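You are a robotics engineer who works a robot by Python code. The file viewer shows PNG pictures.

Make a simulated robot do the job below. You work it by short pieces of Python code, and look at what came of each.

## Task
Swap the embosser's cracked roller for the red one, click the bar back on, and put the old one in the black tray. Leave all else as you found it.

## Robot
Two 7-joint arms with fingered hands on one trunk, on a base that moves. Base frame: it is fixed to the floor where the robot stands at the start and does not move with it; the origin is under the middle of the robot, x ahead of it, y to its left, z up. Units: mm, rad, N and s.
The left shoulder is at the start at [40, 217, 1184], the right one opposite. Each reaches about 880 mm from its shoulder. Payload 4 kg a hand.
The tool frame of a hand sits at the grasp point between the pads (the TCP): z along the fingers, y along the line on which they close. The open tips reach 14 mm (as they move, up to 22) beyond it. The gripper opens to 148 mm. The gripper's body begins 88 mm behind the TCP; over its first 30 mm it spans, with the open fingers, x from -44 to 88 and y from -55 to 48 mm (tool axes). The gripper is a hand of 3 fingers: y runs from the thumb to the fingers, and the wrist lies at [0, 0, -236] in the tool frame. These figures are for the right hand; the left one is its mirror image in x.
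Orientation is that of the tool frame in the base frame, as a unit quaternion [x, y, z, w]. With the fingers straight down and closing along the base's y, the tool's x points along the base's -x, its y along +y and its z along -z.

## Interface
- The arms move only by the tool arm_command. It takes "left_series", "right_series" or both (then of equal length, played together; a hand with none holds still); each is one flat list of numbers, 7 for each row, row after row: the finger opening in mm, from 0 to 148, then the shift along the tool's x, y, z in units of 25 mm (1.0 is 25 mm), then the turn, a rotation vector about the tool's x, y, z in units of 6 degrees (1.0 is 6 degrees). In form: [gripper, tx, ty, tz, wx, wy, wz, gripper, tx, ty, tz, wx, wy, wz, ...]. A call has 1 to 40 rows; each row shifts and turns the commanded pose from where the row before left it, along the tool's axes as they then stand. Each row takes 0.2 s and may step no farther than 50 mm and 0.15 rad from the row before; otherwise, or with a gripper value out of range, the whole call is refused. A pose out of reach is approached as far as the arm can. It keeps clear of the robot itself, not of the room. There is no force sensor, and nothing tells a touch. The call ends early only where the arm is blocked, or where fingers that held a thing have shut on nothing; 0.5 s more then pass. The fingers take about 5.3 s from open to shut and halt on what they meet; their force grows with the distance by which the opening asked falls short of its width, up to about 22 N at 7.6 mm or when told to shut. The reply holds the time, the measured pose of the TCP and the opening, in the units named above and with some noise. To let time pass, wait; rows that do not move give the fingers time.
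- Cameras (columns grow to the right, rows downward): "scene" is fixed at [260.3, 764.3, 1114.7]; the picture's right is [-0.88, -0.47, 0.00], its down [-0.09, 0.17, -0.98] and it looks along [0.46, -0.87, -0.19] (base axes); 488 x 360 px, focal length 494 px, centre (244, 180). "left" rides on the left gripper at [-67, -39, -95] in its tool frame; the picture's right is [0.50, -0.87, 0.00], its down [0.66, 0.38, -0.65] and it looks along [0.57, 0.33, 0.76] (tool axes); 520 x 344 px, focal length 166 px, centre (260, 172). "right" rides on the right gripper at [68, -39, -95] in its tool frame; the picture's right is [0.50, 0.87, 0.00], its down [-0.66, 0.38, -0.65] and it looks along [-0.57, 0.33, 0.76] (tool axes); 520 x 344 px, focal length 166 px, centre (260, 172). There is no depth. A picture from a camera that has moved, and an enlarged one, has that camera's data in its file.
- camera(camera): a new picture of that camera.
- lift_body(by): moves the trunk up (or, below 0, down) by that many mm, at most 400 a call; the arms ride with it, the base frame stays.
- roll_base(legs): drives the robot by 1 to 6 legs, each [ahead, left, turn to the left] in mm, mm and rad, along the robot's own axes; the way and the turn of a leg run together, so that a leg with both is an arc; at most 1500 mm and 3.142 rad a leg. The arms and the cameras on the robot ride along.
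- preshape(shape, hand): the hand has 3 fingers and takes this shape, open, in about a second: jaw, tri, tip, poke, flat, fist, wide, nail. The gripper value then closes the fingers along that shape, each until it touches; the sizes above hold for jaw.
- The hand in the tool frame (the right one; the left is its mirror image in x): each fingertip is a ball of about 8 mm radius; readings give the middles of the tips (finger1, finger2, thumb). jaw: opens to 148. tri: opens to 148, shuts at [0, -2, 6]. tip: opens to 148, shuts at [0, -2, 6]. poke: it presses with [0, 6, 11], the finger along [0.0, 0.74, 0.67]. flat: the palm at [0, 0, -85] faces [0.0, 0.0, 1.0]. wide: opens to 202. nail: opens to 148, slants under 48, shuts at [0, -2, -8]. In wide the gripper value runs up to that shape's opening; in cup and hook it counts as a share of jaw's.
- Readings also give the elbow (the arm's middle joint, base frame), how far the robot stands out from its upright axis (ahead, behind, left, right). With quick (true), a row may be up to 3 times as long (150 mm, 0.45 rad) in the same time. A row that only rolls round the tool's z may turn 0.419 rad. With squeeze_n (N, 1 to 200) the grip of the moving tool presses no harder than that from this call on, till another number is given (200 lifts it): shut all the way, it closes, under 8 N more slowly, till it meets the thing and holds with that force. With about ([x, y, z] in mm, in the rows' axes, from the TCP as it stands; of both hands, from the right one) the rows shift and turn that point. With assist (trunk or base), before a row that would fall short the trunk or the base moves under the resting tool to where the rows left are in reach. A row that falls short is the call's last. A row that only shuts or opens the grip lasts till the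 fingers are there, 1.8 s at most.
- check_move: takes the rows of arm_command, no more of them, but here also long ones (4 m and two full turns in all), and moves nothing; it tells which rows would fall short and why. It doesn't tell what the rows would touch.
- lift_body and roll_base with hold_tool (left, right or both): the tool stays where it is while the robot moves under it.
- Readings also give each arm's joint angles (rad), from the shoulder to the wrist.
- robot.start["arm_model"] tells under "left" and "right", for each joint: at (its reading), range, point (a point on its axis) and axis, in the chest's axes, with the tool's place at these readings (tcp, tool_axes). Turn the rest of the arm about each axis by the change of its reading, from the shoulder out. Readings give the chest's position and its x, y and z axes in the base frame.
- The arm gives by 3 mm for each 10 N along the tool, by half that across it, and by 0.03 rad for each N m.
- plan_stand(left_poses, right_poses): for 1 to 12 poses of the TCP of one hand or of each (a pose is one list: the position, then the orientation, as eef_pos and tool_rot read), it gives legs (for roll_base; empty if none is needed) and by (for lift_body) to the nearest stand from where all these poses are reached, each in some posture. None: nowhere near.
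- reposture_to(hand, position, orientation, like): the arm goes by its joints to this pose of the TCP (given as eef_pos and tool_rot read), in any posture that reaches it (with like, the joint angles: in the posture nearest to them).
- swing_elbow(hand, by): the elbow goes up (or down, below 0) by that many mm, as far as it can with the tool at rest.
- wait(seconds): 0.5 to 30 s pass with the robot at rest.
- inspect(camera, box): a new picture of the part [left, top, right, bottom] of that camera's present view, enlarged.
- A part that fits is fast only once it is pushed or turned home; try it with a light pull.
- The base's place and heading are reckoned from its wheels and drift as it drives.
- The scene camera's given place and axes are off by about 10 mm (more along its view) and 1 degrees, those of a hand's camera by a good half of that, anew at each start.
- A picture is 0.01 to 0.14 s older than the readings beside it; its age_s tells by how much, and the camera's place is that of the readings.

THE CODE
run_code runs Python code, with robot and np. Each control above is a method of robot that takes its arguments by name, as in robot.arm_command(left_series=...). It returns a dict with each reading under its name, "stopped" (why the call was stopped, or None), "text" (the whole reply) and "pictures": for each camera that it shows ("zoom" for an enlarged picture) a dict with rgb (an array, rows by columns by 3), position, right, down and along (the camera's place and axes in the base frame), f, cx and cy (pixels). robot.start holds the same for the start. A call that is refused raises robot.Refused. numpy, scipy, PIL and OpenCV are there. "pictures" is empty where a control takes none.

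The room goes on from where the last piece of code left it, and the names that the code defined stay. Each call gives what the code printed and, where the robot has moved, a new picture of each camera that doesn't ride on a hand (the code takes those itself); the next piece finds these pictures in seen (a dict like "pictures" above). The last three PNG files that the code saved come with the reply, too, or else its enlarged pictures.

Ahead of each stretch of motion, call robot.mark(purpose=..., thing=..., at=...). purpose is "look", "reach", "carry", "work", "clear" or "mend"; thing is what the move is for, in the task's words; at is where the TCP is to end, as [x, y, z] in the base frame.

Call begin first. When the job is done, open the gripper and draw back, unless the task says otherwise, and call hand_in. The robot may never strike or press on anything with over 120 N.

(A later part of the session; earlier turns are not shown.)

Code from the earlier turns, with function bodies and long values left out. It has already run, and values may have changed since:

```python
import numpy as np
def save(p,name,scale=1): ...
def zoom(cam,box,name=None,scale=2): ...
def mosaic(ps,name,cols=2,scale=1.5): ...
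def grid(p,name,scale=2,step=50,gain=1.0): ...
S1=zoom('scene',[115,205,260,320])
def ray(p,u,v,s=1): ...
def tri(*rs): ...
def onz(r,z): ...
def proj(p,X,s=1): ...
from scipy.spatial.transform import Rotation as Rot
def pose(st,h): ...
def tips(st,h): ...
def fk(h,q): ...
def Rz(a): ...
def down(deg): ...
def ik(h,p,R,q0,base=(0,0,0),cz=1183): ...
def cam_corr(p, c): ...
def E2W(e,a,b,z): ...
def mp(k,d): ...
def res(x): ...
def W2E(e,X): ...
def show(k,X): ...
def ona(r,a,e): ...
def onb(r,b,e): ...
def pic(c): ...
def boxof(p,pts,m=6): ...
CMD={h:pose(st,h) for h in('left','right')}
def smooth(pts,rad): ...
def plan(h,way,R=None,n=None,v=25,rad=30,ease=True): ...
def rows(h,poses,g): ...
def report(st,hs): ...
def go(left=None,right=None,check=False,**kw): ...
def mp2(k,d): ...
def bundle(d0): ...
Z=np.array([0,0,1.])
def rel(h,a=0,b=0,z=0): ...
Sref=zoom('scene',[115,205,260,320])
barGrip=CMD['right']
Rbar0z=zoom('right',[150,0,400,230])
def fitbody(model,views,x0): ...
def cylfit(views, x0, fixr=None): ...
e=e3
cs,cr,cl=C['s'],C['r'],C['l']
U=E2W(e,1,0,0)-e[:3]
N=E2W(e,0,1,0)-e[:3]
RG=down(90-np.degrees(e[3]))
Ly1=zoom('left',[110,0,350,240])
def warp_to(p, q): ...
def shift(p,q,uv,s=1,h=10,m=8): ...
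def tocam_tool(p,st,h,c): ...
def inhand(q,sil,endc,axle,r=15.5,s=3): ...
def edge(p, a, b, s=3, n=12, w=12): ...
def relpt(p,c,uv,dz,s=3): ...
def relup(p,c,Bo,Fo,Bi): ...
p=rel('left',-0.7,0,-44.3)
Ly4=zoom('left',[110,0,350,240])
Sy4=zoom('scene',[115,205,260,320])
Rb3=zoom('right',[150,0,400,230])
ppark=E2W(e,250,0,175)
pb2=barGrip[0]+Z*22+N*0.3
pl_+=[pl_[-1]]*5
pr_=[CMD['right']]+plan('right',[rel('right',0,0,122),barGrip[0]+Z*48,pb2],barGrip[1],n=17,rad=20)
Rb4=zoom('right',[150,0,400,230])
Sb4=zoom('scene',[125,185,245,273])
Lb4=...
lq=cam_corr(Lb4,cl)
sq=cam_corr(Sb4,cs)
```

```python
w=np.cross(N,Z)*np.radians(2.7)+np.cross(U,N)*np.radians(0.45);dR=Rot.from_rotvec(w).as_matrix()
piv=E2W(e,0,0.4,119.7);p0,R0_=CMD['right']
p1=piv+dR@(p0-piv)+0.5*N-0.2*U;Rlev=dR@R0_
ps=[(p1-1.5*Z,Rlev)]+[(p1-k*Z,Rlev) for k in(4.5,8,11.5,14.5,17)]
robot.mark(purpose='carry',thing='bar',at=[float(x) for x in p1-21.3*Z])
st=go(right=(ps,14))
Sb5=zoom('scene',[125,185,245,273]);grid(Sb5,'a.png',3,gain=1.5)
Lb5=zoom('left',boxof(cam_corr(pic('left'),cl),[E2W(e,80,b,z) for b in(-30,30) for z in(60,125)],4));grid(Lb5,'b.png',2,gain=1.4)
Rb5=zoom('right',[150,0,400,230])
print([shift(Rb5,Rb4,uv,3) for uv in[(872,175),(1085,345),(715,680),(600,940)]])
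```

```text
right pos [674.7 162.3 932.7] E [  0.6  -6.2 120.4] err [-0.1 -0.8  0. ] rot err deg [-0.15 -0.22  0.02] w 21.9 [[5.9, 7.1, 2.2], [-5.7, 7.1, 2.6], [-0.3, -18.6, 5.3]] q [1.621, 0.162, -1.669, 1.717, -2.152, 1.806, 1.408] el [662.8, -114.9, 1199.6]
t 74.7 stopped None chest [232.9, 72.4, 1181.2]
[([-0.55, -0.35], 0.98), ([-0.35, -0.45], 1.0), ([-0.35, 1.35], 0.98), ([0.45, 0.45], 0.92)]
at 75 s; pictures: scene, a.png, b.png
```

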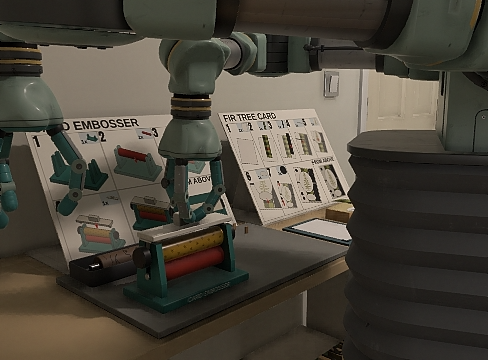

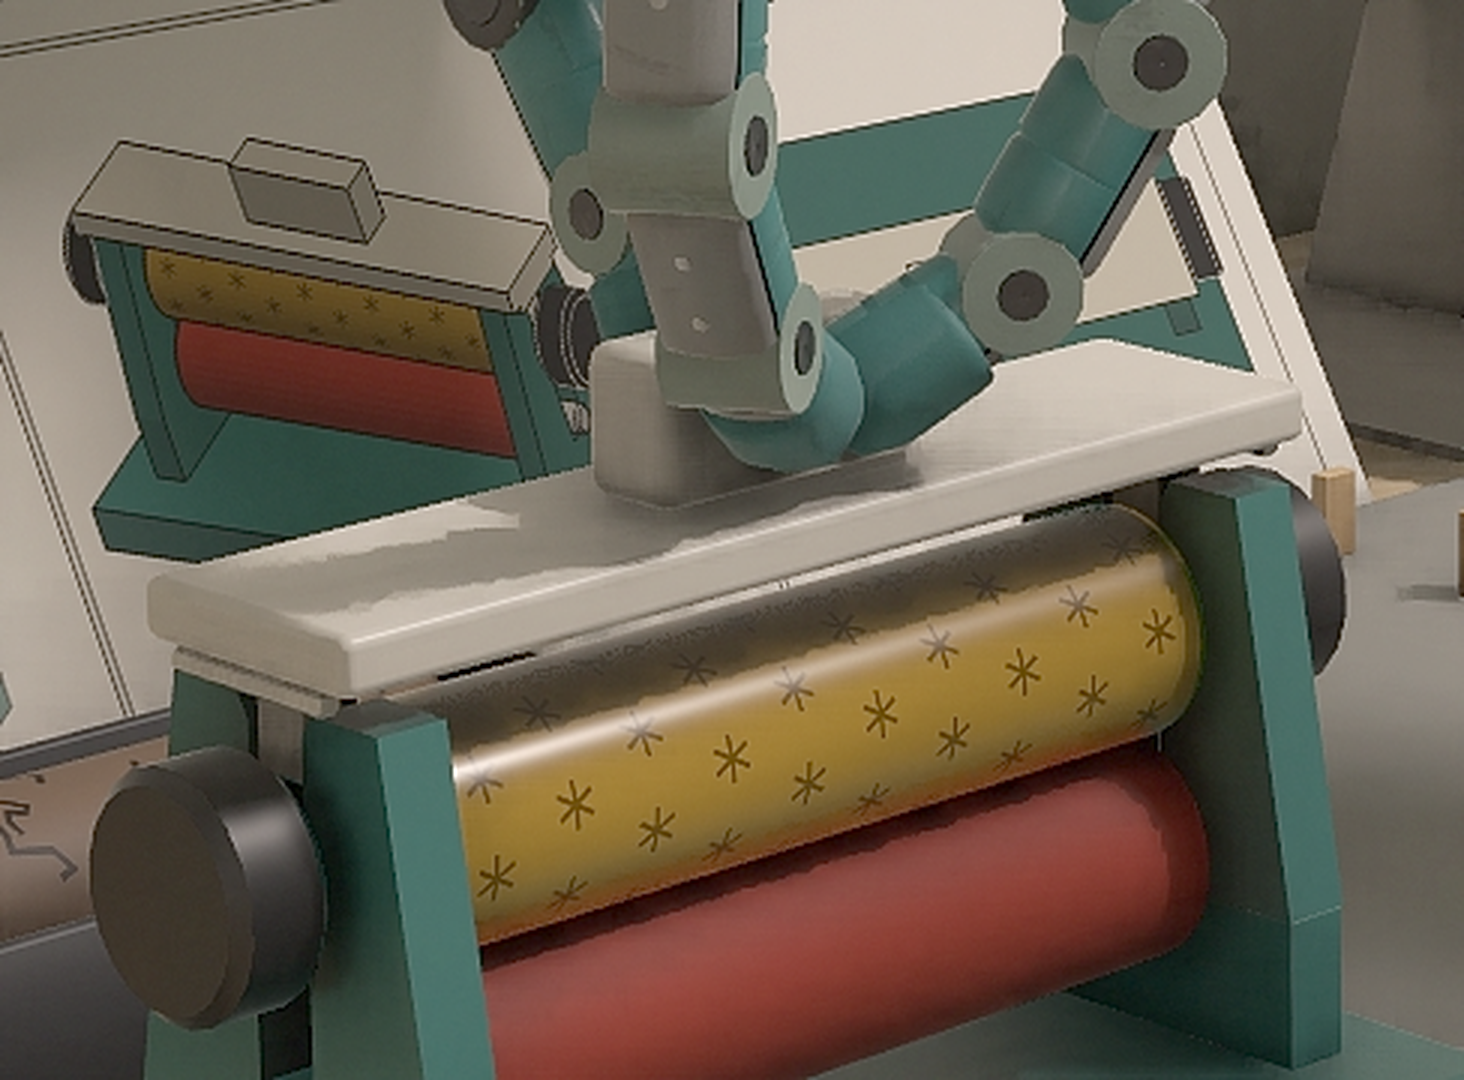

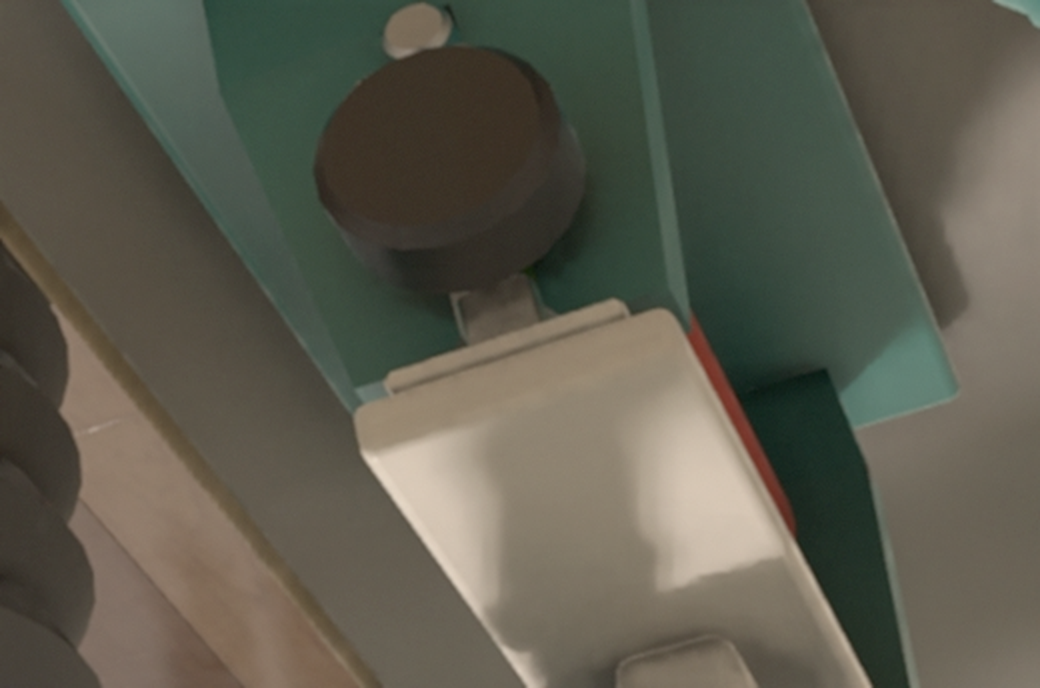

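```python
zIn=CMD['right'][0].copy()
def barstate(tag=None):
    S=zoom('scene',[115,205,260,320])
    print('frame',[shift(S,Sref,uv,3) for uv in[(1305,640),(513,955)]],'bar L,R',[shift(S,Sref,uv,3,h=h,m=12) for uv,h in[((410,352),9),((285,310),8),((1128,152),8)]])
    if tag: grid(S,tag,3,gain=1.3)
    return S
barstate()
p=rel('right',0,0,-9.5)
robot.mark(purpose='work',thing='bar',at=[float(x) for x in p])
st=go(right=(plan('right',[p],n=6,ease=False),14))
Sb6=barstate('a.png')
Rb6=zoom('right',[150,0,400,230]);grid(Rb6,'b.png',2,gain=1.2)
print([shift(Rb6,Rb5,uv,3) for uv in[(872,175),(1085,345),(715,680),(600,940)]])
Sb7=zoom('scene',[120,220,200,280]); grid(Sb7,'c.png',2,gain=1.4)
```

```text
frame [([-1.05, -0.25], 0.99), ([-1.35, -0.45], 0.98)] bar L,R [([-1.45, -10.65], 0.98), ([8.55, -8.35], 0.81), ([-4.05, -9.75], 0.9)]
right pos [675.1 162.5 928. ] E [  0.9  -5.9 115.7] err [ 0.3 -0.6  4.8] rot err deg [ 0.01 -0.25  0.02] w 22.3 [[5.9, 7.1, 2.2], [-4.4, 7.5, 1.4], [-0.3, -18.6, 5.3]] q [1.611, 0.162, -1.674, 1.714, -2.161, 1.798, 1.412] el [663.3, -116.5, 1194.0]
t 76.1 stopped None chest [232.0, 71.3, 1180.4]
frame [([-0.95, -0.35], 0.99), ([-1.15, -0.55], 0.98)] bar L,R [([-0.65, -0.15], 0.99), ([6.85, 0.75], 0.77), ([-0.15, -0.25], 0.94)]
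[([0.15, -0.45], 1.0), ([0.35, -0.45], 1.0), ([-0.25, 0.45], 1.0), ([-0.25, 0.45], 1.0)]
at 76 s; pictures: scene, a.png, b.png, c.png
```

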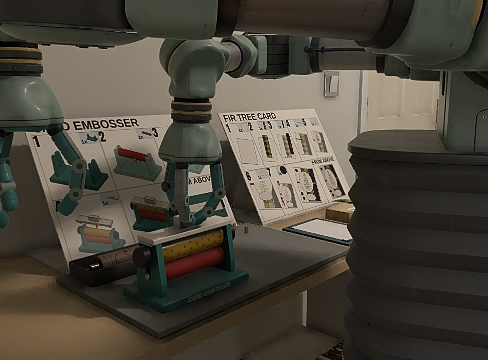

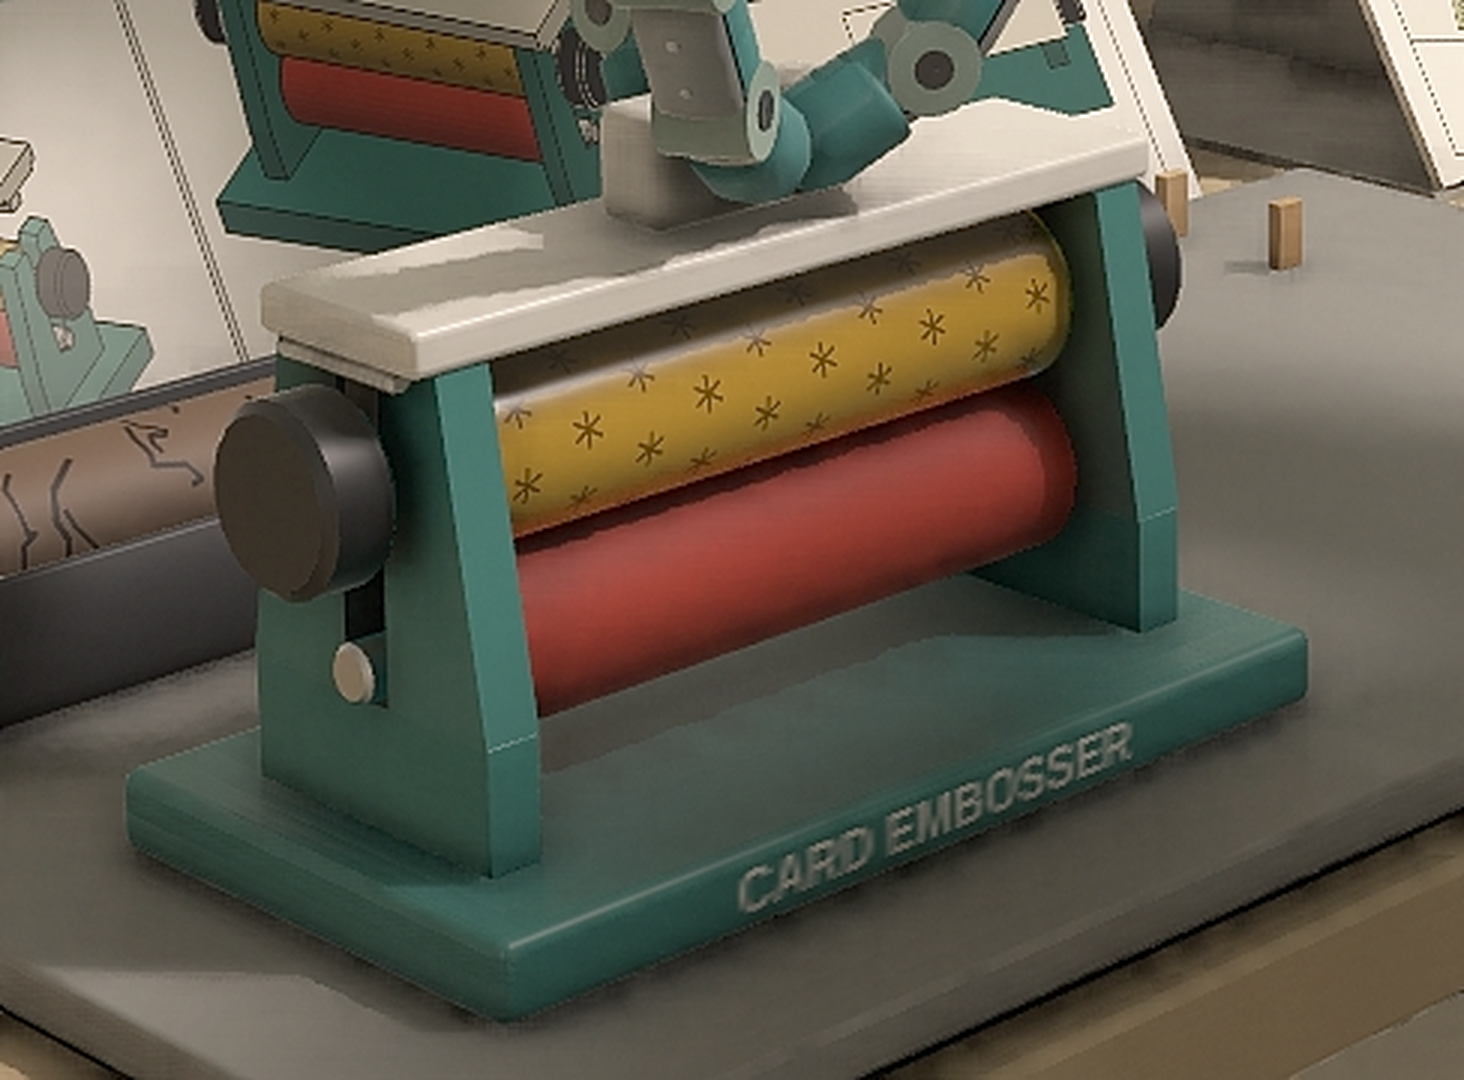

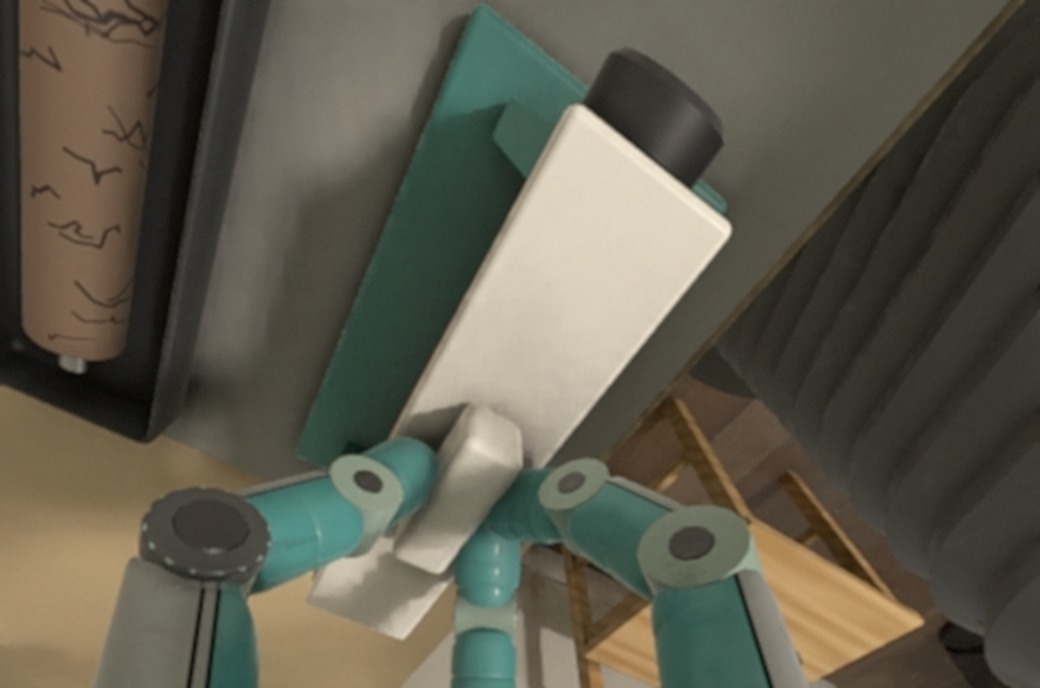

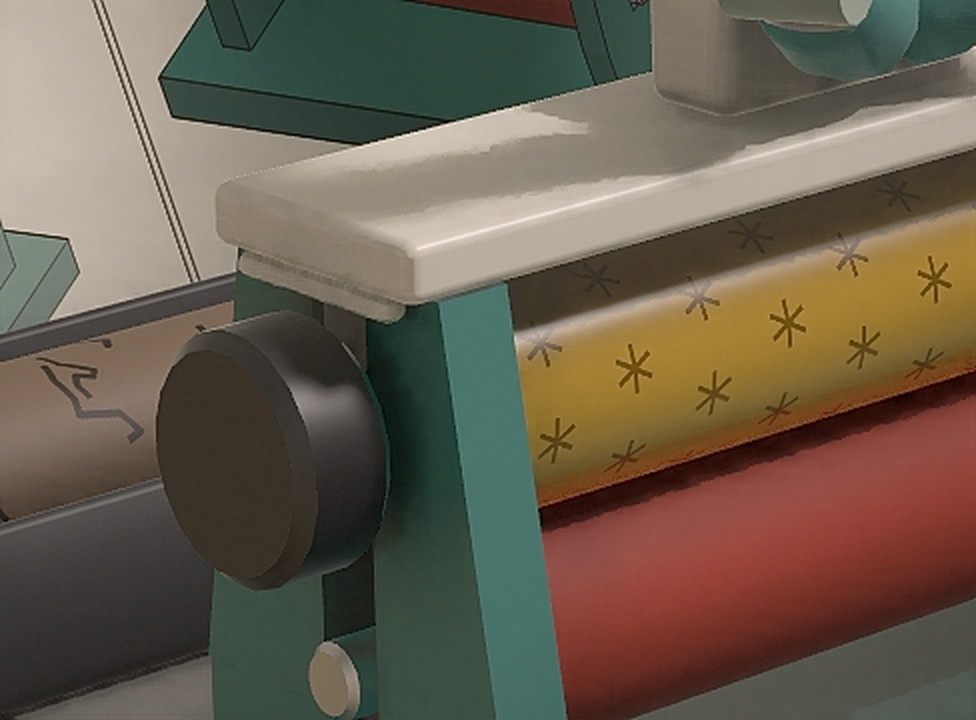

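```python
def fine(): return [zoom('scene',b) for b in([125,215,185,259],[190,200,250,244],[150,110,230,170])]
F0=fine()
def cmpfine(F,G):
    print('barL',shift(F[0],G[0],(455,440),2,h=22,m=16),'upL',shift(F[0],G[0],(200,560),2,h=22,m=16),'barR',shift(F[1],G[1],(640,385),2,h=22,m=16),'hand',shift(F[2],G[2],(480,560),2,h=40,m=24))
p=zIn-3.9*Z
robot.mark(purpose='work',thing='bar',at=[float(x) for x in p])
st=go(right=([(zIn-k*Z,Rlev) for k in(7.5,5.8,4.7,3.9)],14))
F1=fine();cmpfine(F1,F0);Sb8=barstate()
mosaic(F0+F1,'a.png',cols=3,scale=1)
Rb7=zoom('right',[150,0,400,230])
print([shift(Rb7,Rb6,uv,3) for uv in[(872,175),(1085,345),(715,680),(600,940),(750,180)]])
```

```text
right pos [675.1 162.5 928.2] E [  0.9  -5.9 115.9] err [ 0.3 -0.6 -0.6] rot err deg [-0.15 -0.22  0.02] w 22.3 [[5.9, 7.1, 2.2], [-6.9, 6.7, 1.6], [-0.3, -18.6, 5.3]] q [1.613, 0.164, -1.674, 1.717, -2.159, 1.799, 1.414] el [660.9, -112.7, 1193.1]
t 77.3 stopped None chest [232.1, 72.1, 1180.2]
barL ([-0.25, -0.25], 1.0) upL ([-0.15, -0.05], 0.99) barR ([-0.15, -0.15], 1.0) hand ([-0.55, -0.95], 0.99)
frame [([-1.05, -0.35], 0.99), ([-1.25, -0.55], 0.98)] bar L,R [([-0.65, -0.15], 0.99), ([6.85, 0.75], 0.76), ([-0.15, -0.35], 0.94)]
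[([-0.25, 0.25], 1.0), ([-0.45, 0.15], 1.0), ([-0.25, -0.15], 1.0), ([-0.35, 0.15], 1.0), ([-0.35, 0.35], 1.0)]
at 77 s; pictures: scene, a.png
```

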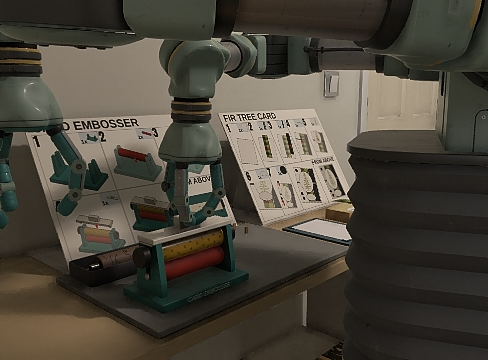

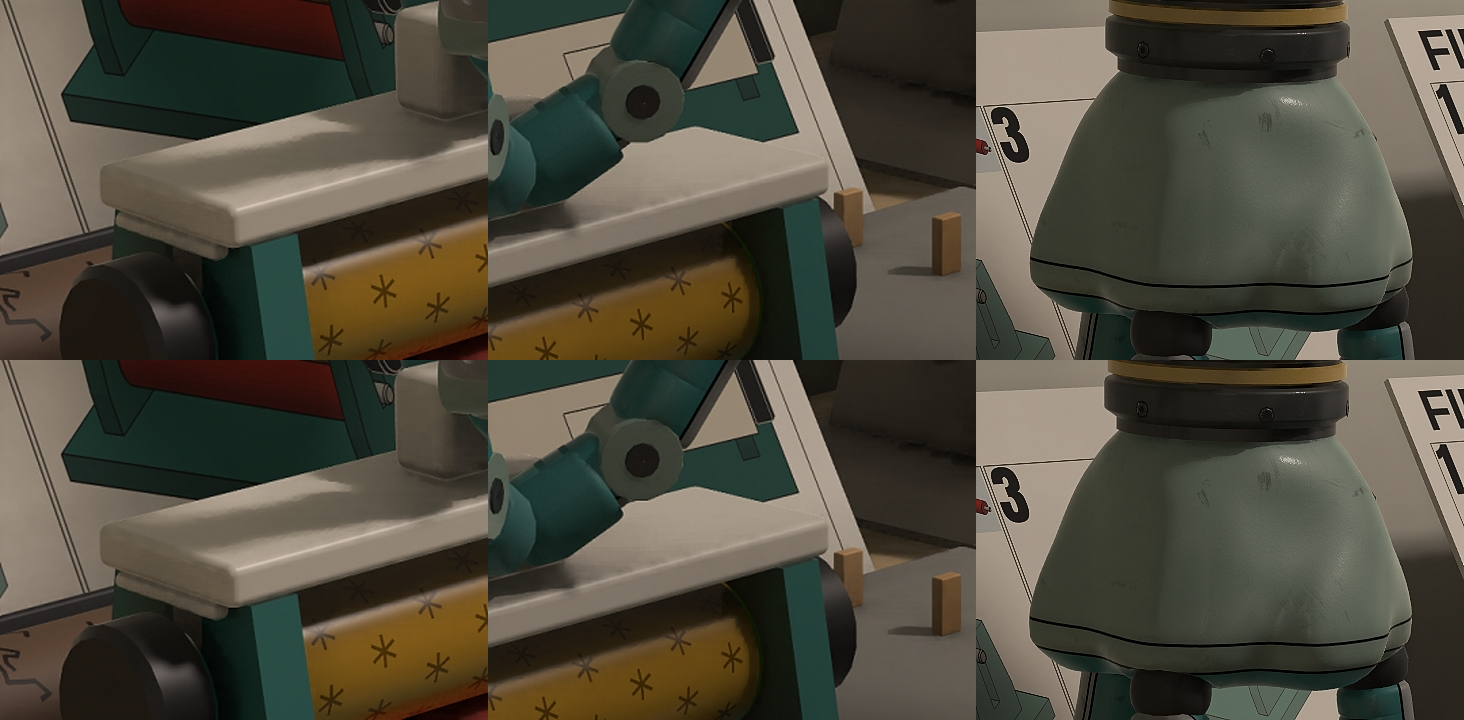

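```python
p=zIn-3.3*Z
robot.mark(purpose='work',thing='bar',at=[float(x) for x in p])
st=go(right=([(p,Rlev)],14))
F2=fine();cmpfine(F2,F0);Sb9=barstate()
mosaic(F0+F2,'a.png',cols=3,scale=1)
```

```text
right pos [675.1 162.5 928.2] E [  0.9  -5.9 115.9] err [ 0.3 -0.6 -1.2] rot err deg [-0.08 -0.31 -0.14] w 22.3 [[5.9, 7.1, 2.2], [-6.9, 6.7, 1.6], [-0.3, -18.6, 5.3]] q [1.613, 0.162, -1.674, 1.716, -2.159, 1.801, 1.412] el [660.9, -112.7, 1193.1]
t 77.5 stopped None chest [232.2, 71.8, 1180.2]
barL ([-0.25, -0.25], 1.0) upL ([-0.25, -0.05], 1.0) barR ([-0.25, -0.15], 1.0) hand ([-1.35, -0.95], 1.0)
frame [([-1.05, -0.35], 0.99), ([-1.25, -0.55], 0.98)] bar L,R [([-0.65, -0.15], 0.99), ([6.95, 0.75], 0.76), ([-0.15, -0.35], 0.94)]
at 78 s; pictures: scene, a.png
```

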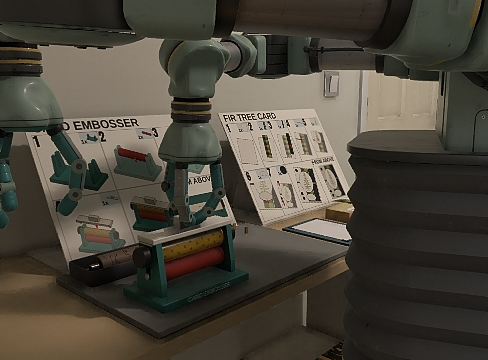

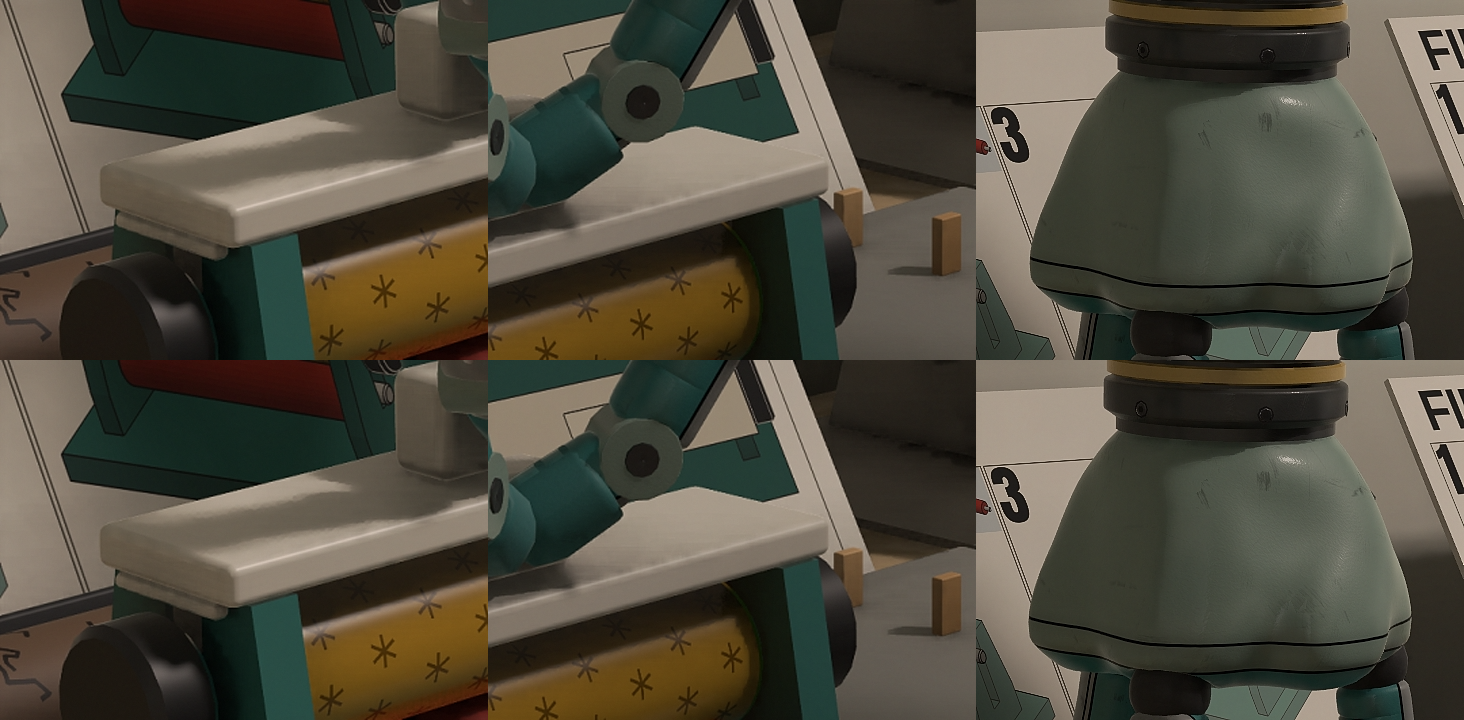

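```python
F3=fine();cmpfine(F3,F0);Sb9=barstate()
r=robot.camera(camera='right');print({k:r[k] for k in r if k in('time','right_eef_pos','right_width','right_fingertips')},CMD['right'][0])
```

```text
barL ([-0.25, -0.25], 1.0) upL ([-0.15, -0.05], 1.0) barR ([-0.25, -0.15], 1.0) hand ([-1.25, -0.95], 1.0)
frame [([-1.05, -0.35], 0.99), ([-1.25, -0.55], 0.98)] bar L,R [([-0.65, -0.15], 0.99), ([6.95, 0.75], 0.76), ([-0.15, -0.35], 0.94)]
{} [674.848 163.083 929.384]
at 78 s; pictures: 188_zoom.png, 189_zoom.png, 190_zoom.png
```

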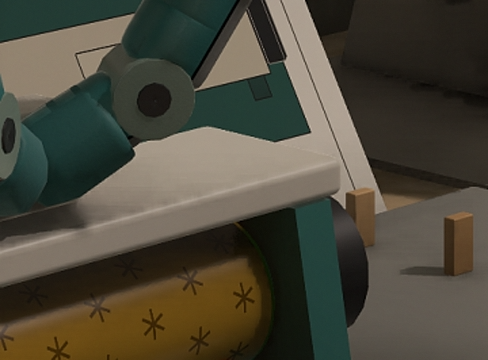

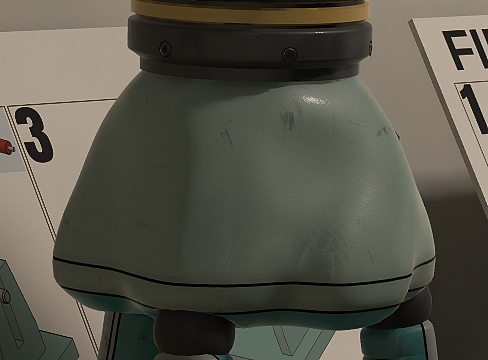

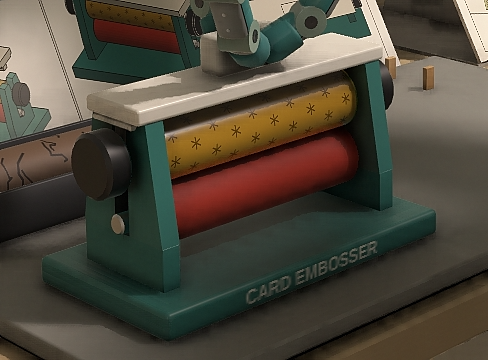

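```python
st=robot.wait(seconds=0.5);report(st,['right'])
F4=fine();cmpfine(F4,F0)
dl=shift(F4[0],F0[0],(455,440),2,h=22,m=16)[0][1];dr=shift(F4[1],F0[1],(640,385),2,h=22,m=16)[0][1]
if abs(dl)<0.8 and abs(dr)<0.8:
    pend=E2W(e,-170,-30,215)
    robot.mark(purpose='clear',thing='bar',at=[float(x) for x in pend])
    p=zIn-5.2*Z
    go(right=([(p,Rlev),(p,Rlev)],[14,50]))
    a=plan('right',[rel('right',0,0,75),pend],RG,n=10,rad=35)
    st=go(right=(a,[50,60]+[100]*8))
    Sf=barstate('a.png')
    Ff=fine();cmpfine(Ff,F0)
    Rf9=zoom('right',[110,70,380,300]);grid(Rf9,'b.png',3,gain=1.3)
    grid(zoom('scene',[45,190,265,350]),'c.png',3,gain=1.5)
```

```text
right pos [675.1 162.6 928.3] E [  0.9  -5.9 116. ] err [ 0.3 -0.5 -1.1] rot err deg [-0.15 -0.22  0.02] w 22.3 [[5.9, 7.1, 2.2], [-4.5, 7.0, 2.3], [-0.3, -18.6, 5.3]] q [1.613, 0.161, -1.674, 1.716, -2.159, 1.801, 1.414] el [660.9, -112.7, 1193.1]
t 78.0 stopped None chest [232.2, 71.7, 1180.2]
barL ([-0.35, -0.15], 1.0) upL ([-0.25, -0.05], 1.0) barR ([-0.25, -0.15], 1.0) hand ([-1.35, -1.05], 1.0)
right pos [675. 162. 928.] E [  0.3  -5.8 115.7] err [ 0.2 -1.1  0.5] rot err deg [-0.15 -0.22  0.02] w 50.8 [[25.9, 16.0, 4.7], [-25.7, 16.0, 4.6], [0.2, -32.6, 4.9]] q [1.611, 0.164, -1.674, 1.719, -2.159, 1.799, 1.414] el [662.1, -114.6, 1190.9]
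t 79.3 stopped None chest [232.0, 71.8, 1180.3]
right pos [ 608.7    3.5 1028.2] E [-170.   -27.9  215.9] err [ 2.1 -0.6  0.9] rot err deg [-0.2  -0.3  -0.03] w 97.1 [[49.8, 28.7, 5.9], [-50.1, 28.8, 5.6], [-0.3, -58.5, 6.1]] q [1.792, 0.607, -1.527, 2.236, -1.963, 1.946, 1.417] el [629.0, -273.7, 1253.5]
t 82.3 stopped None chest [231.0, 70.0, 1180.5]
frame [([-1.05, -0.45], 0.98), ([-1.25, -0.55], 0.98)] bar L,R [([-0.75, -0.15], 0.98), ([-1.05, -0.15], 0.96), ([-0.15, -0.25], 0.94)]
barL ([-0.25, -0.15], 1.0) upL ([0.35, 0.15], 0.93) barR ([-0.25, -0.05], 1.0) hand ([-23.05, 15.85], 0.25)
at 82 s; pictures: scene, a.png, b.png, c.png
```

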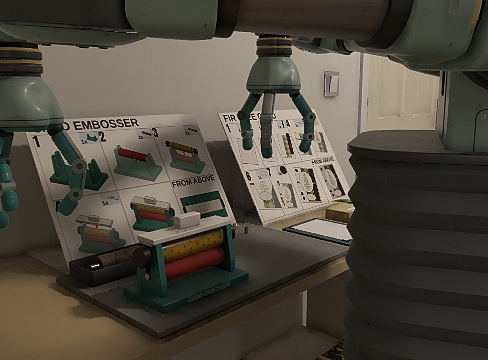

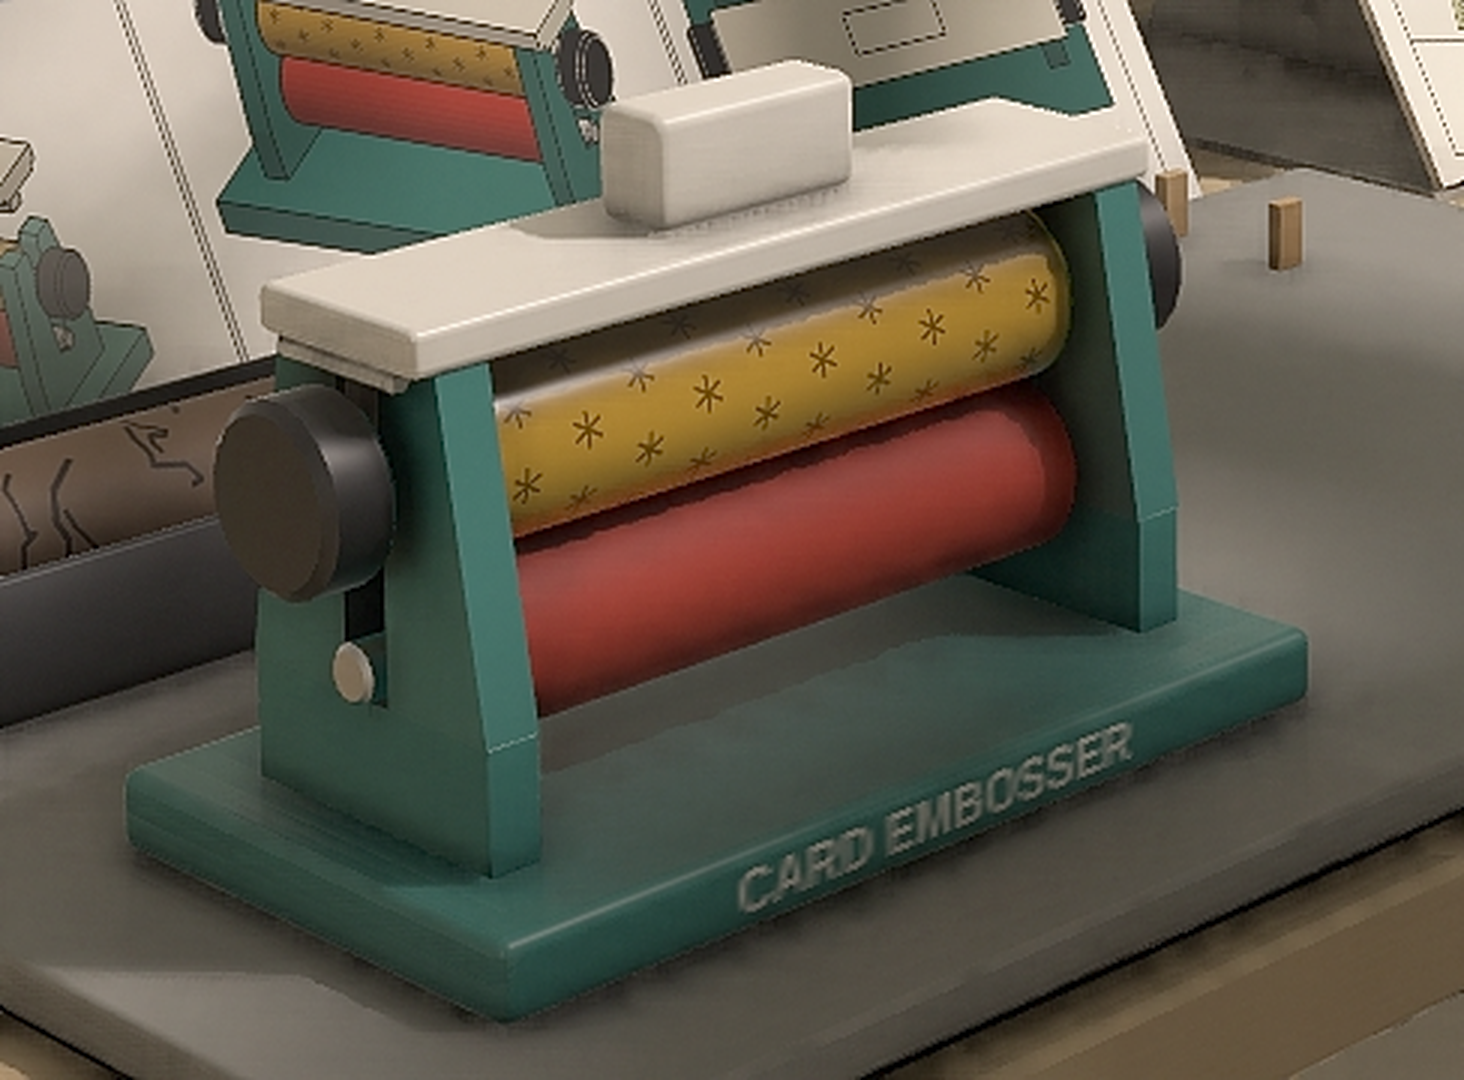

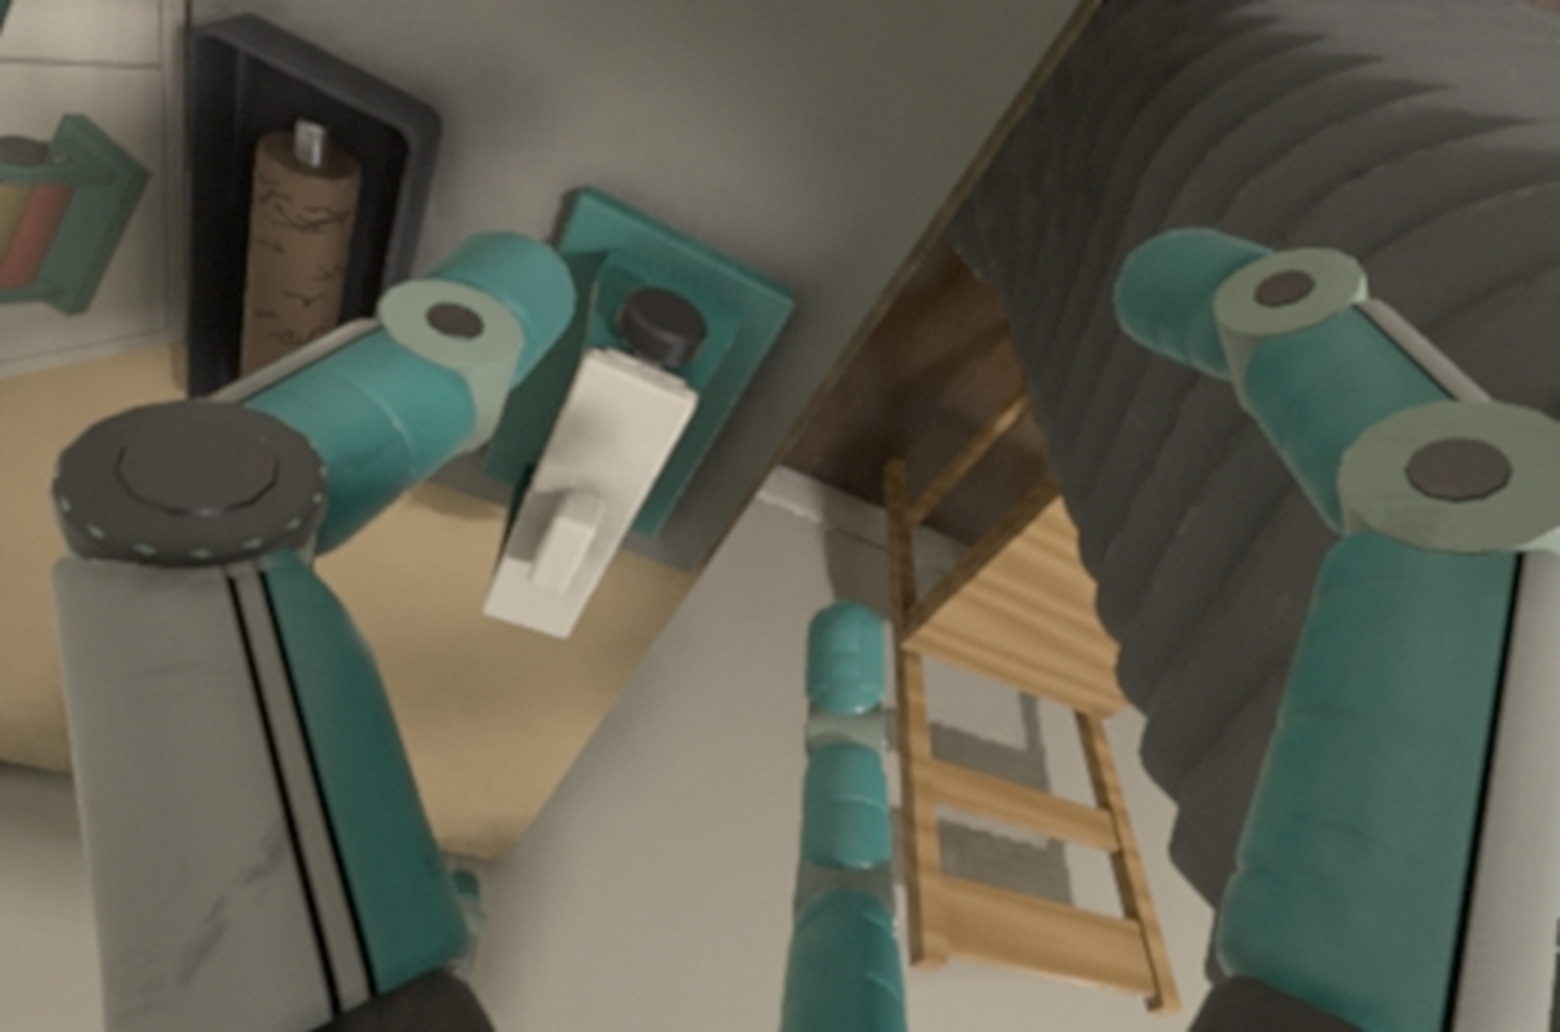

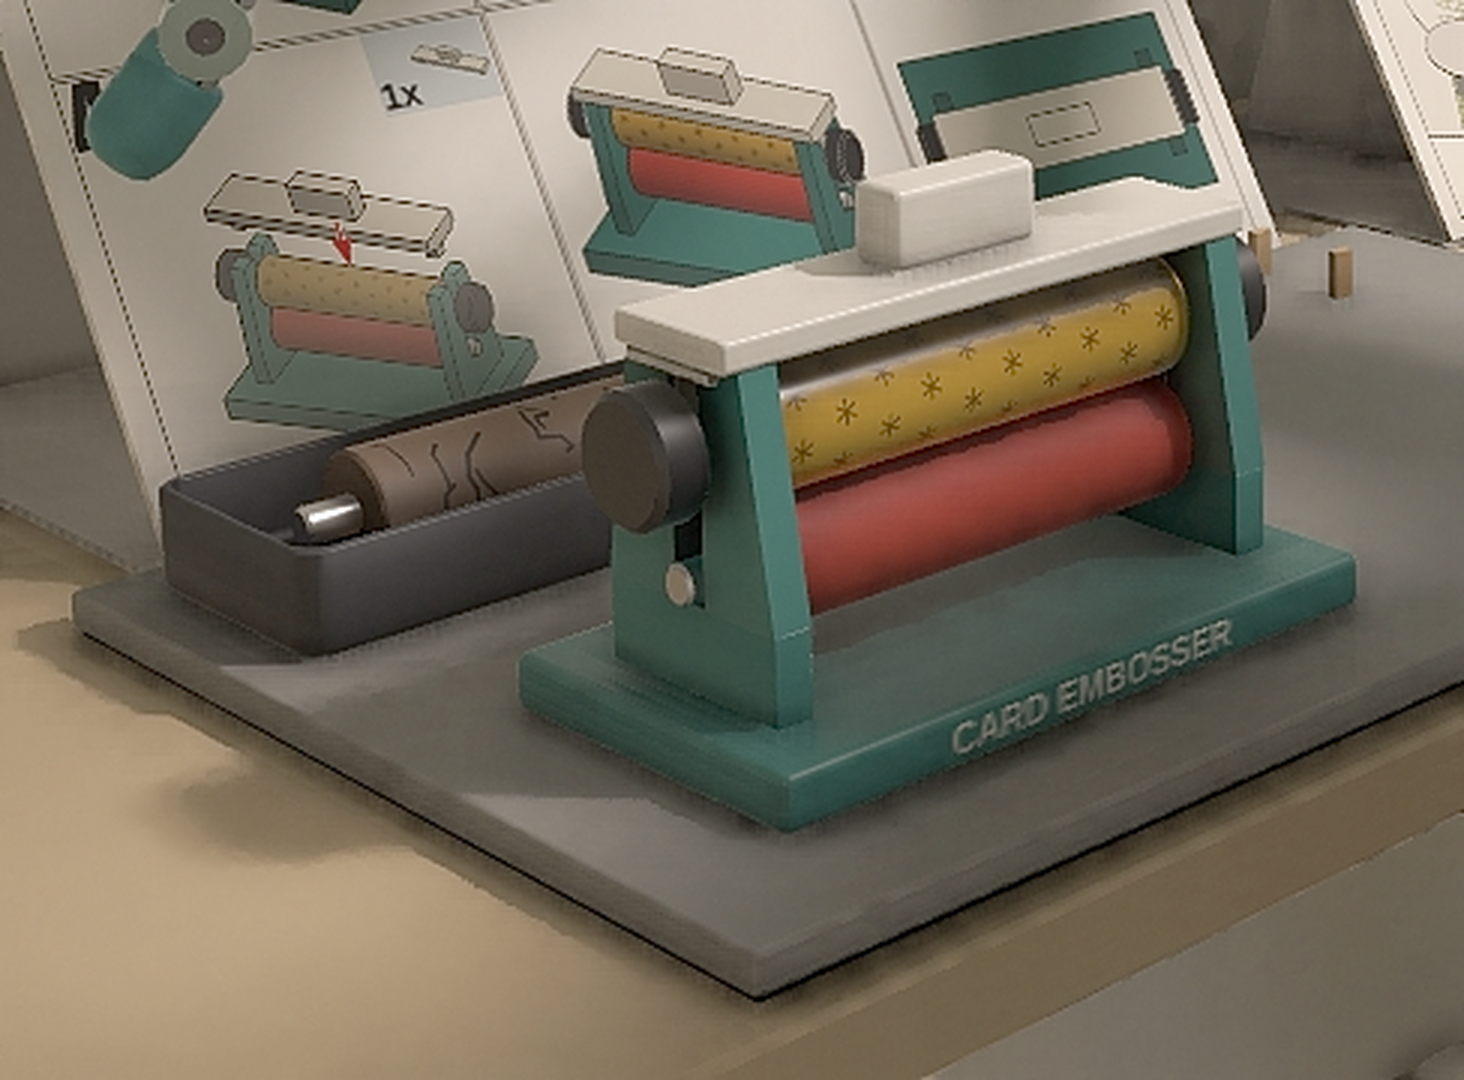

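Request:
hand_in()

```text
Handed in.
```

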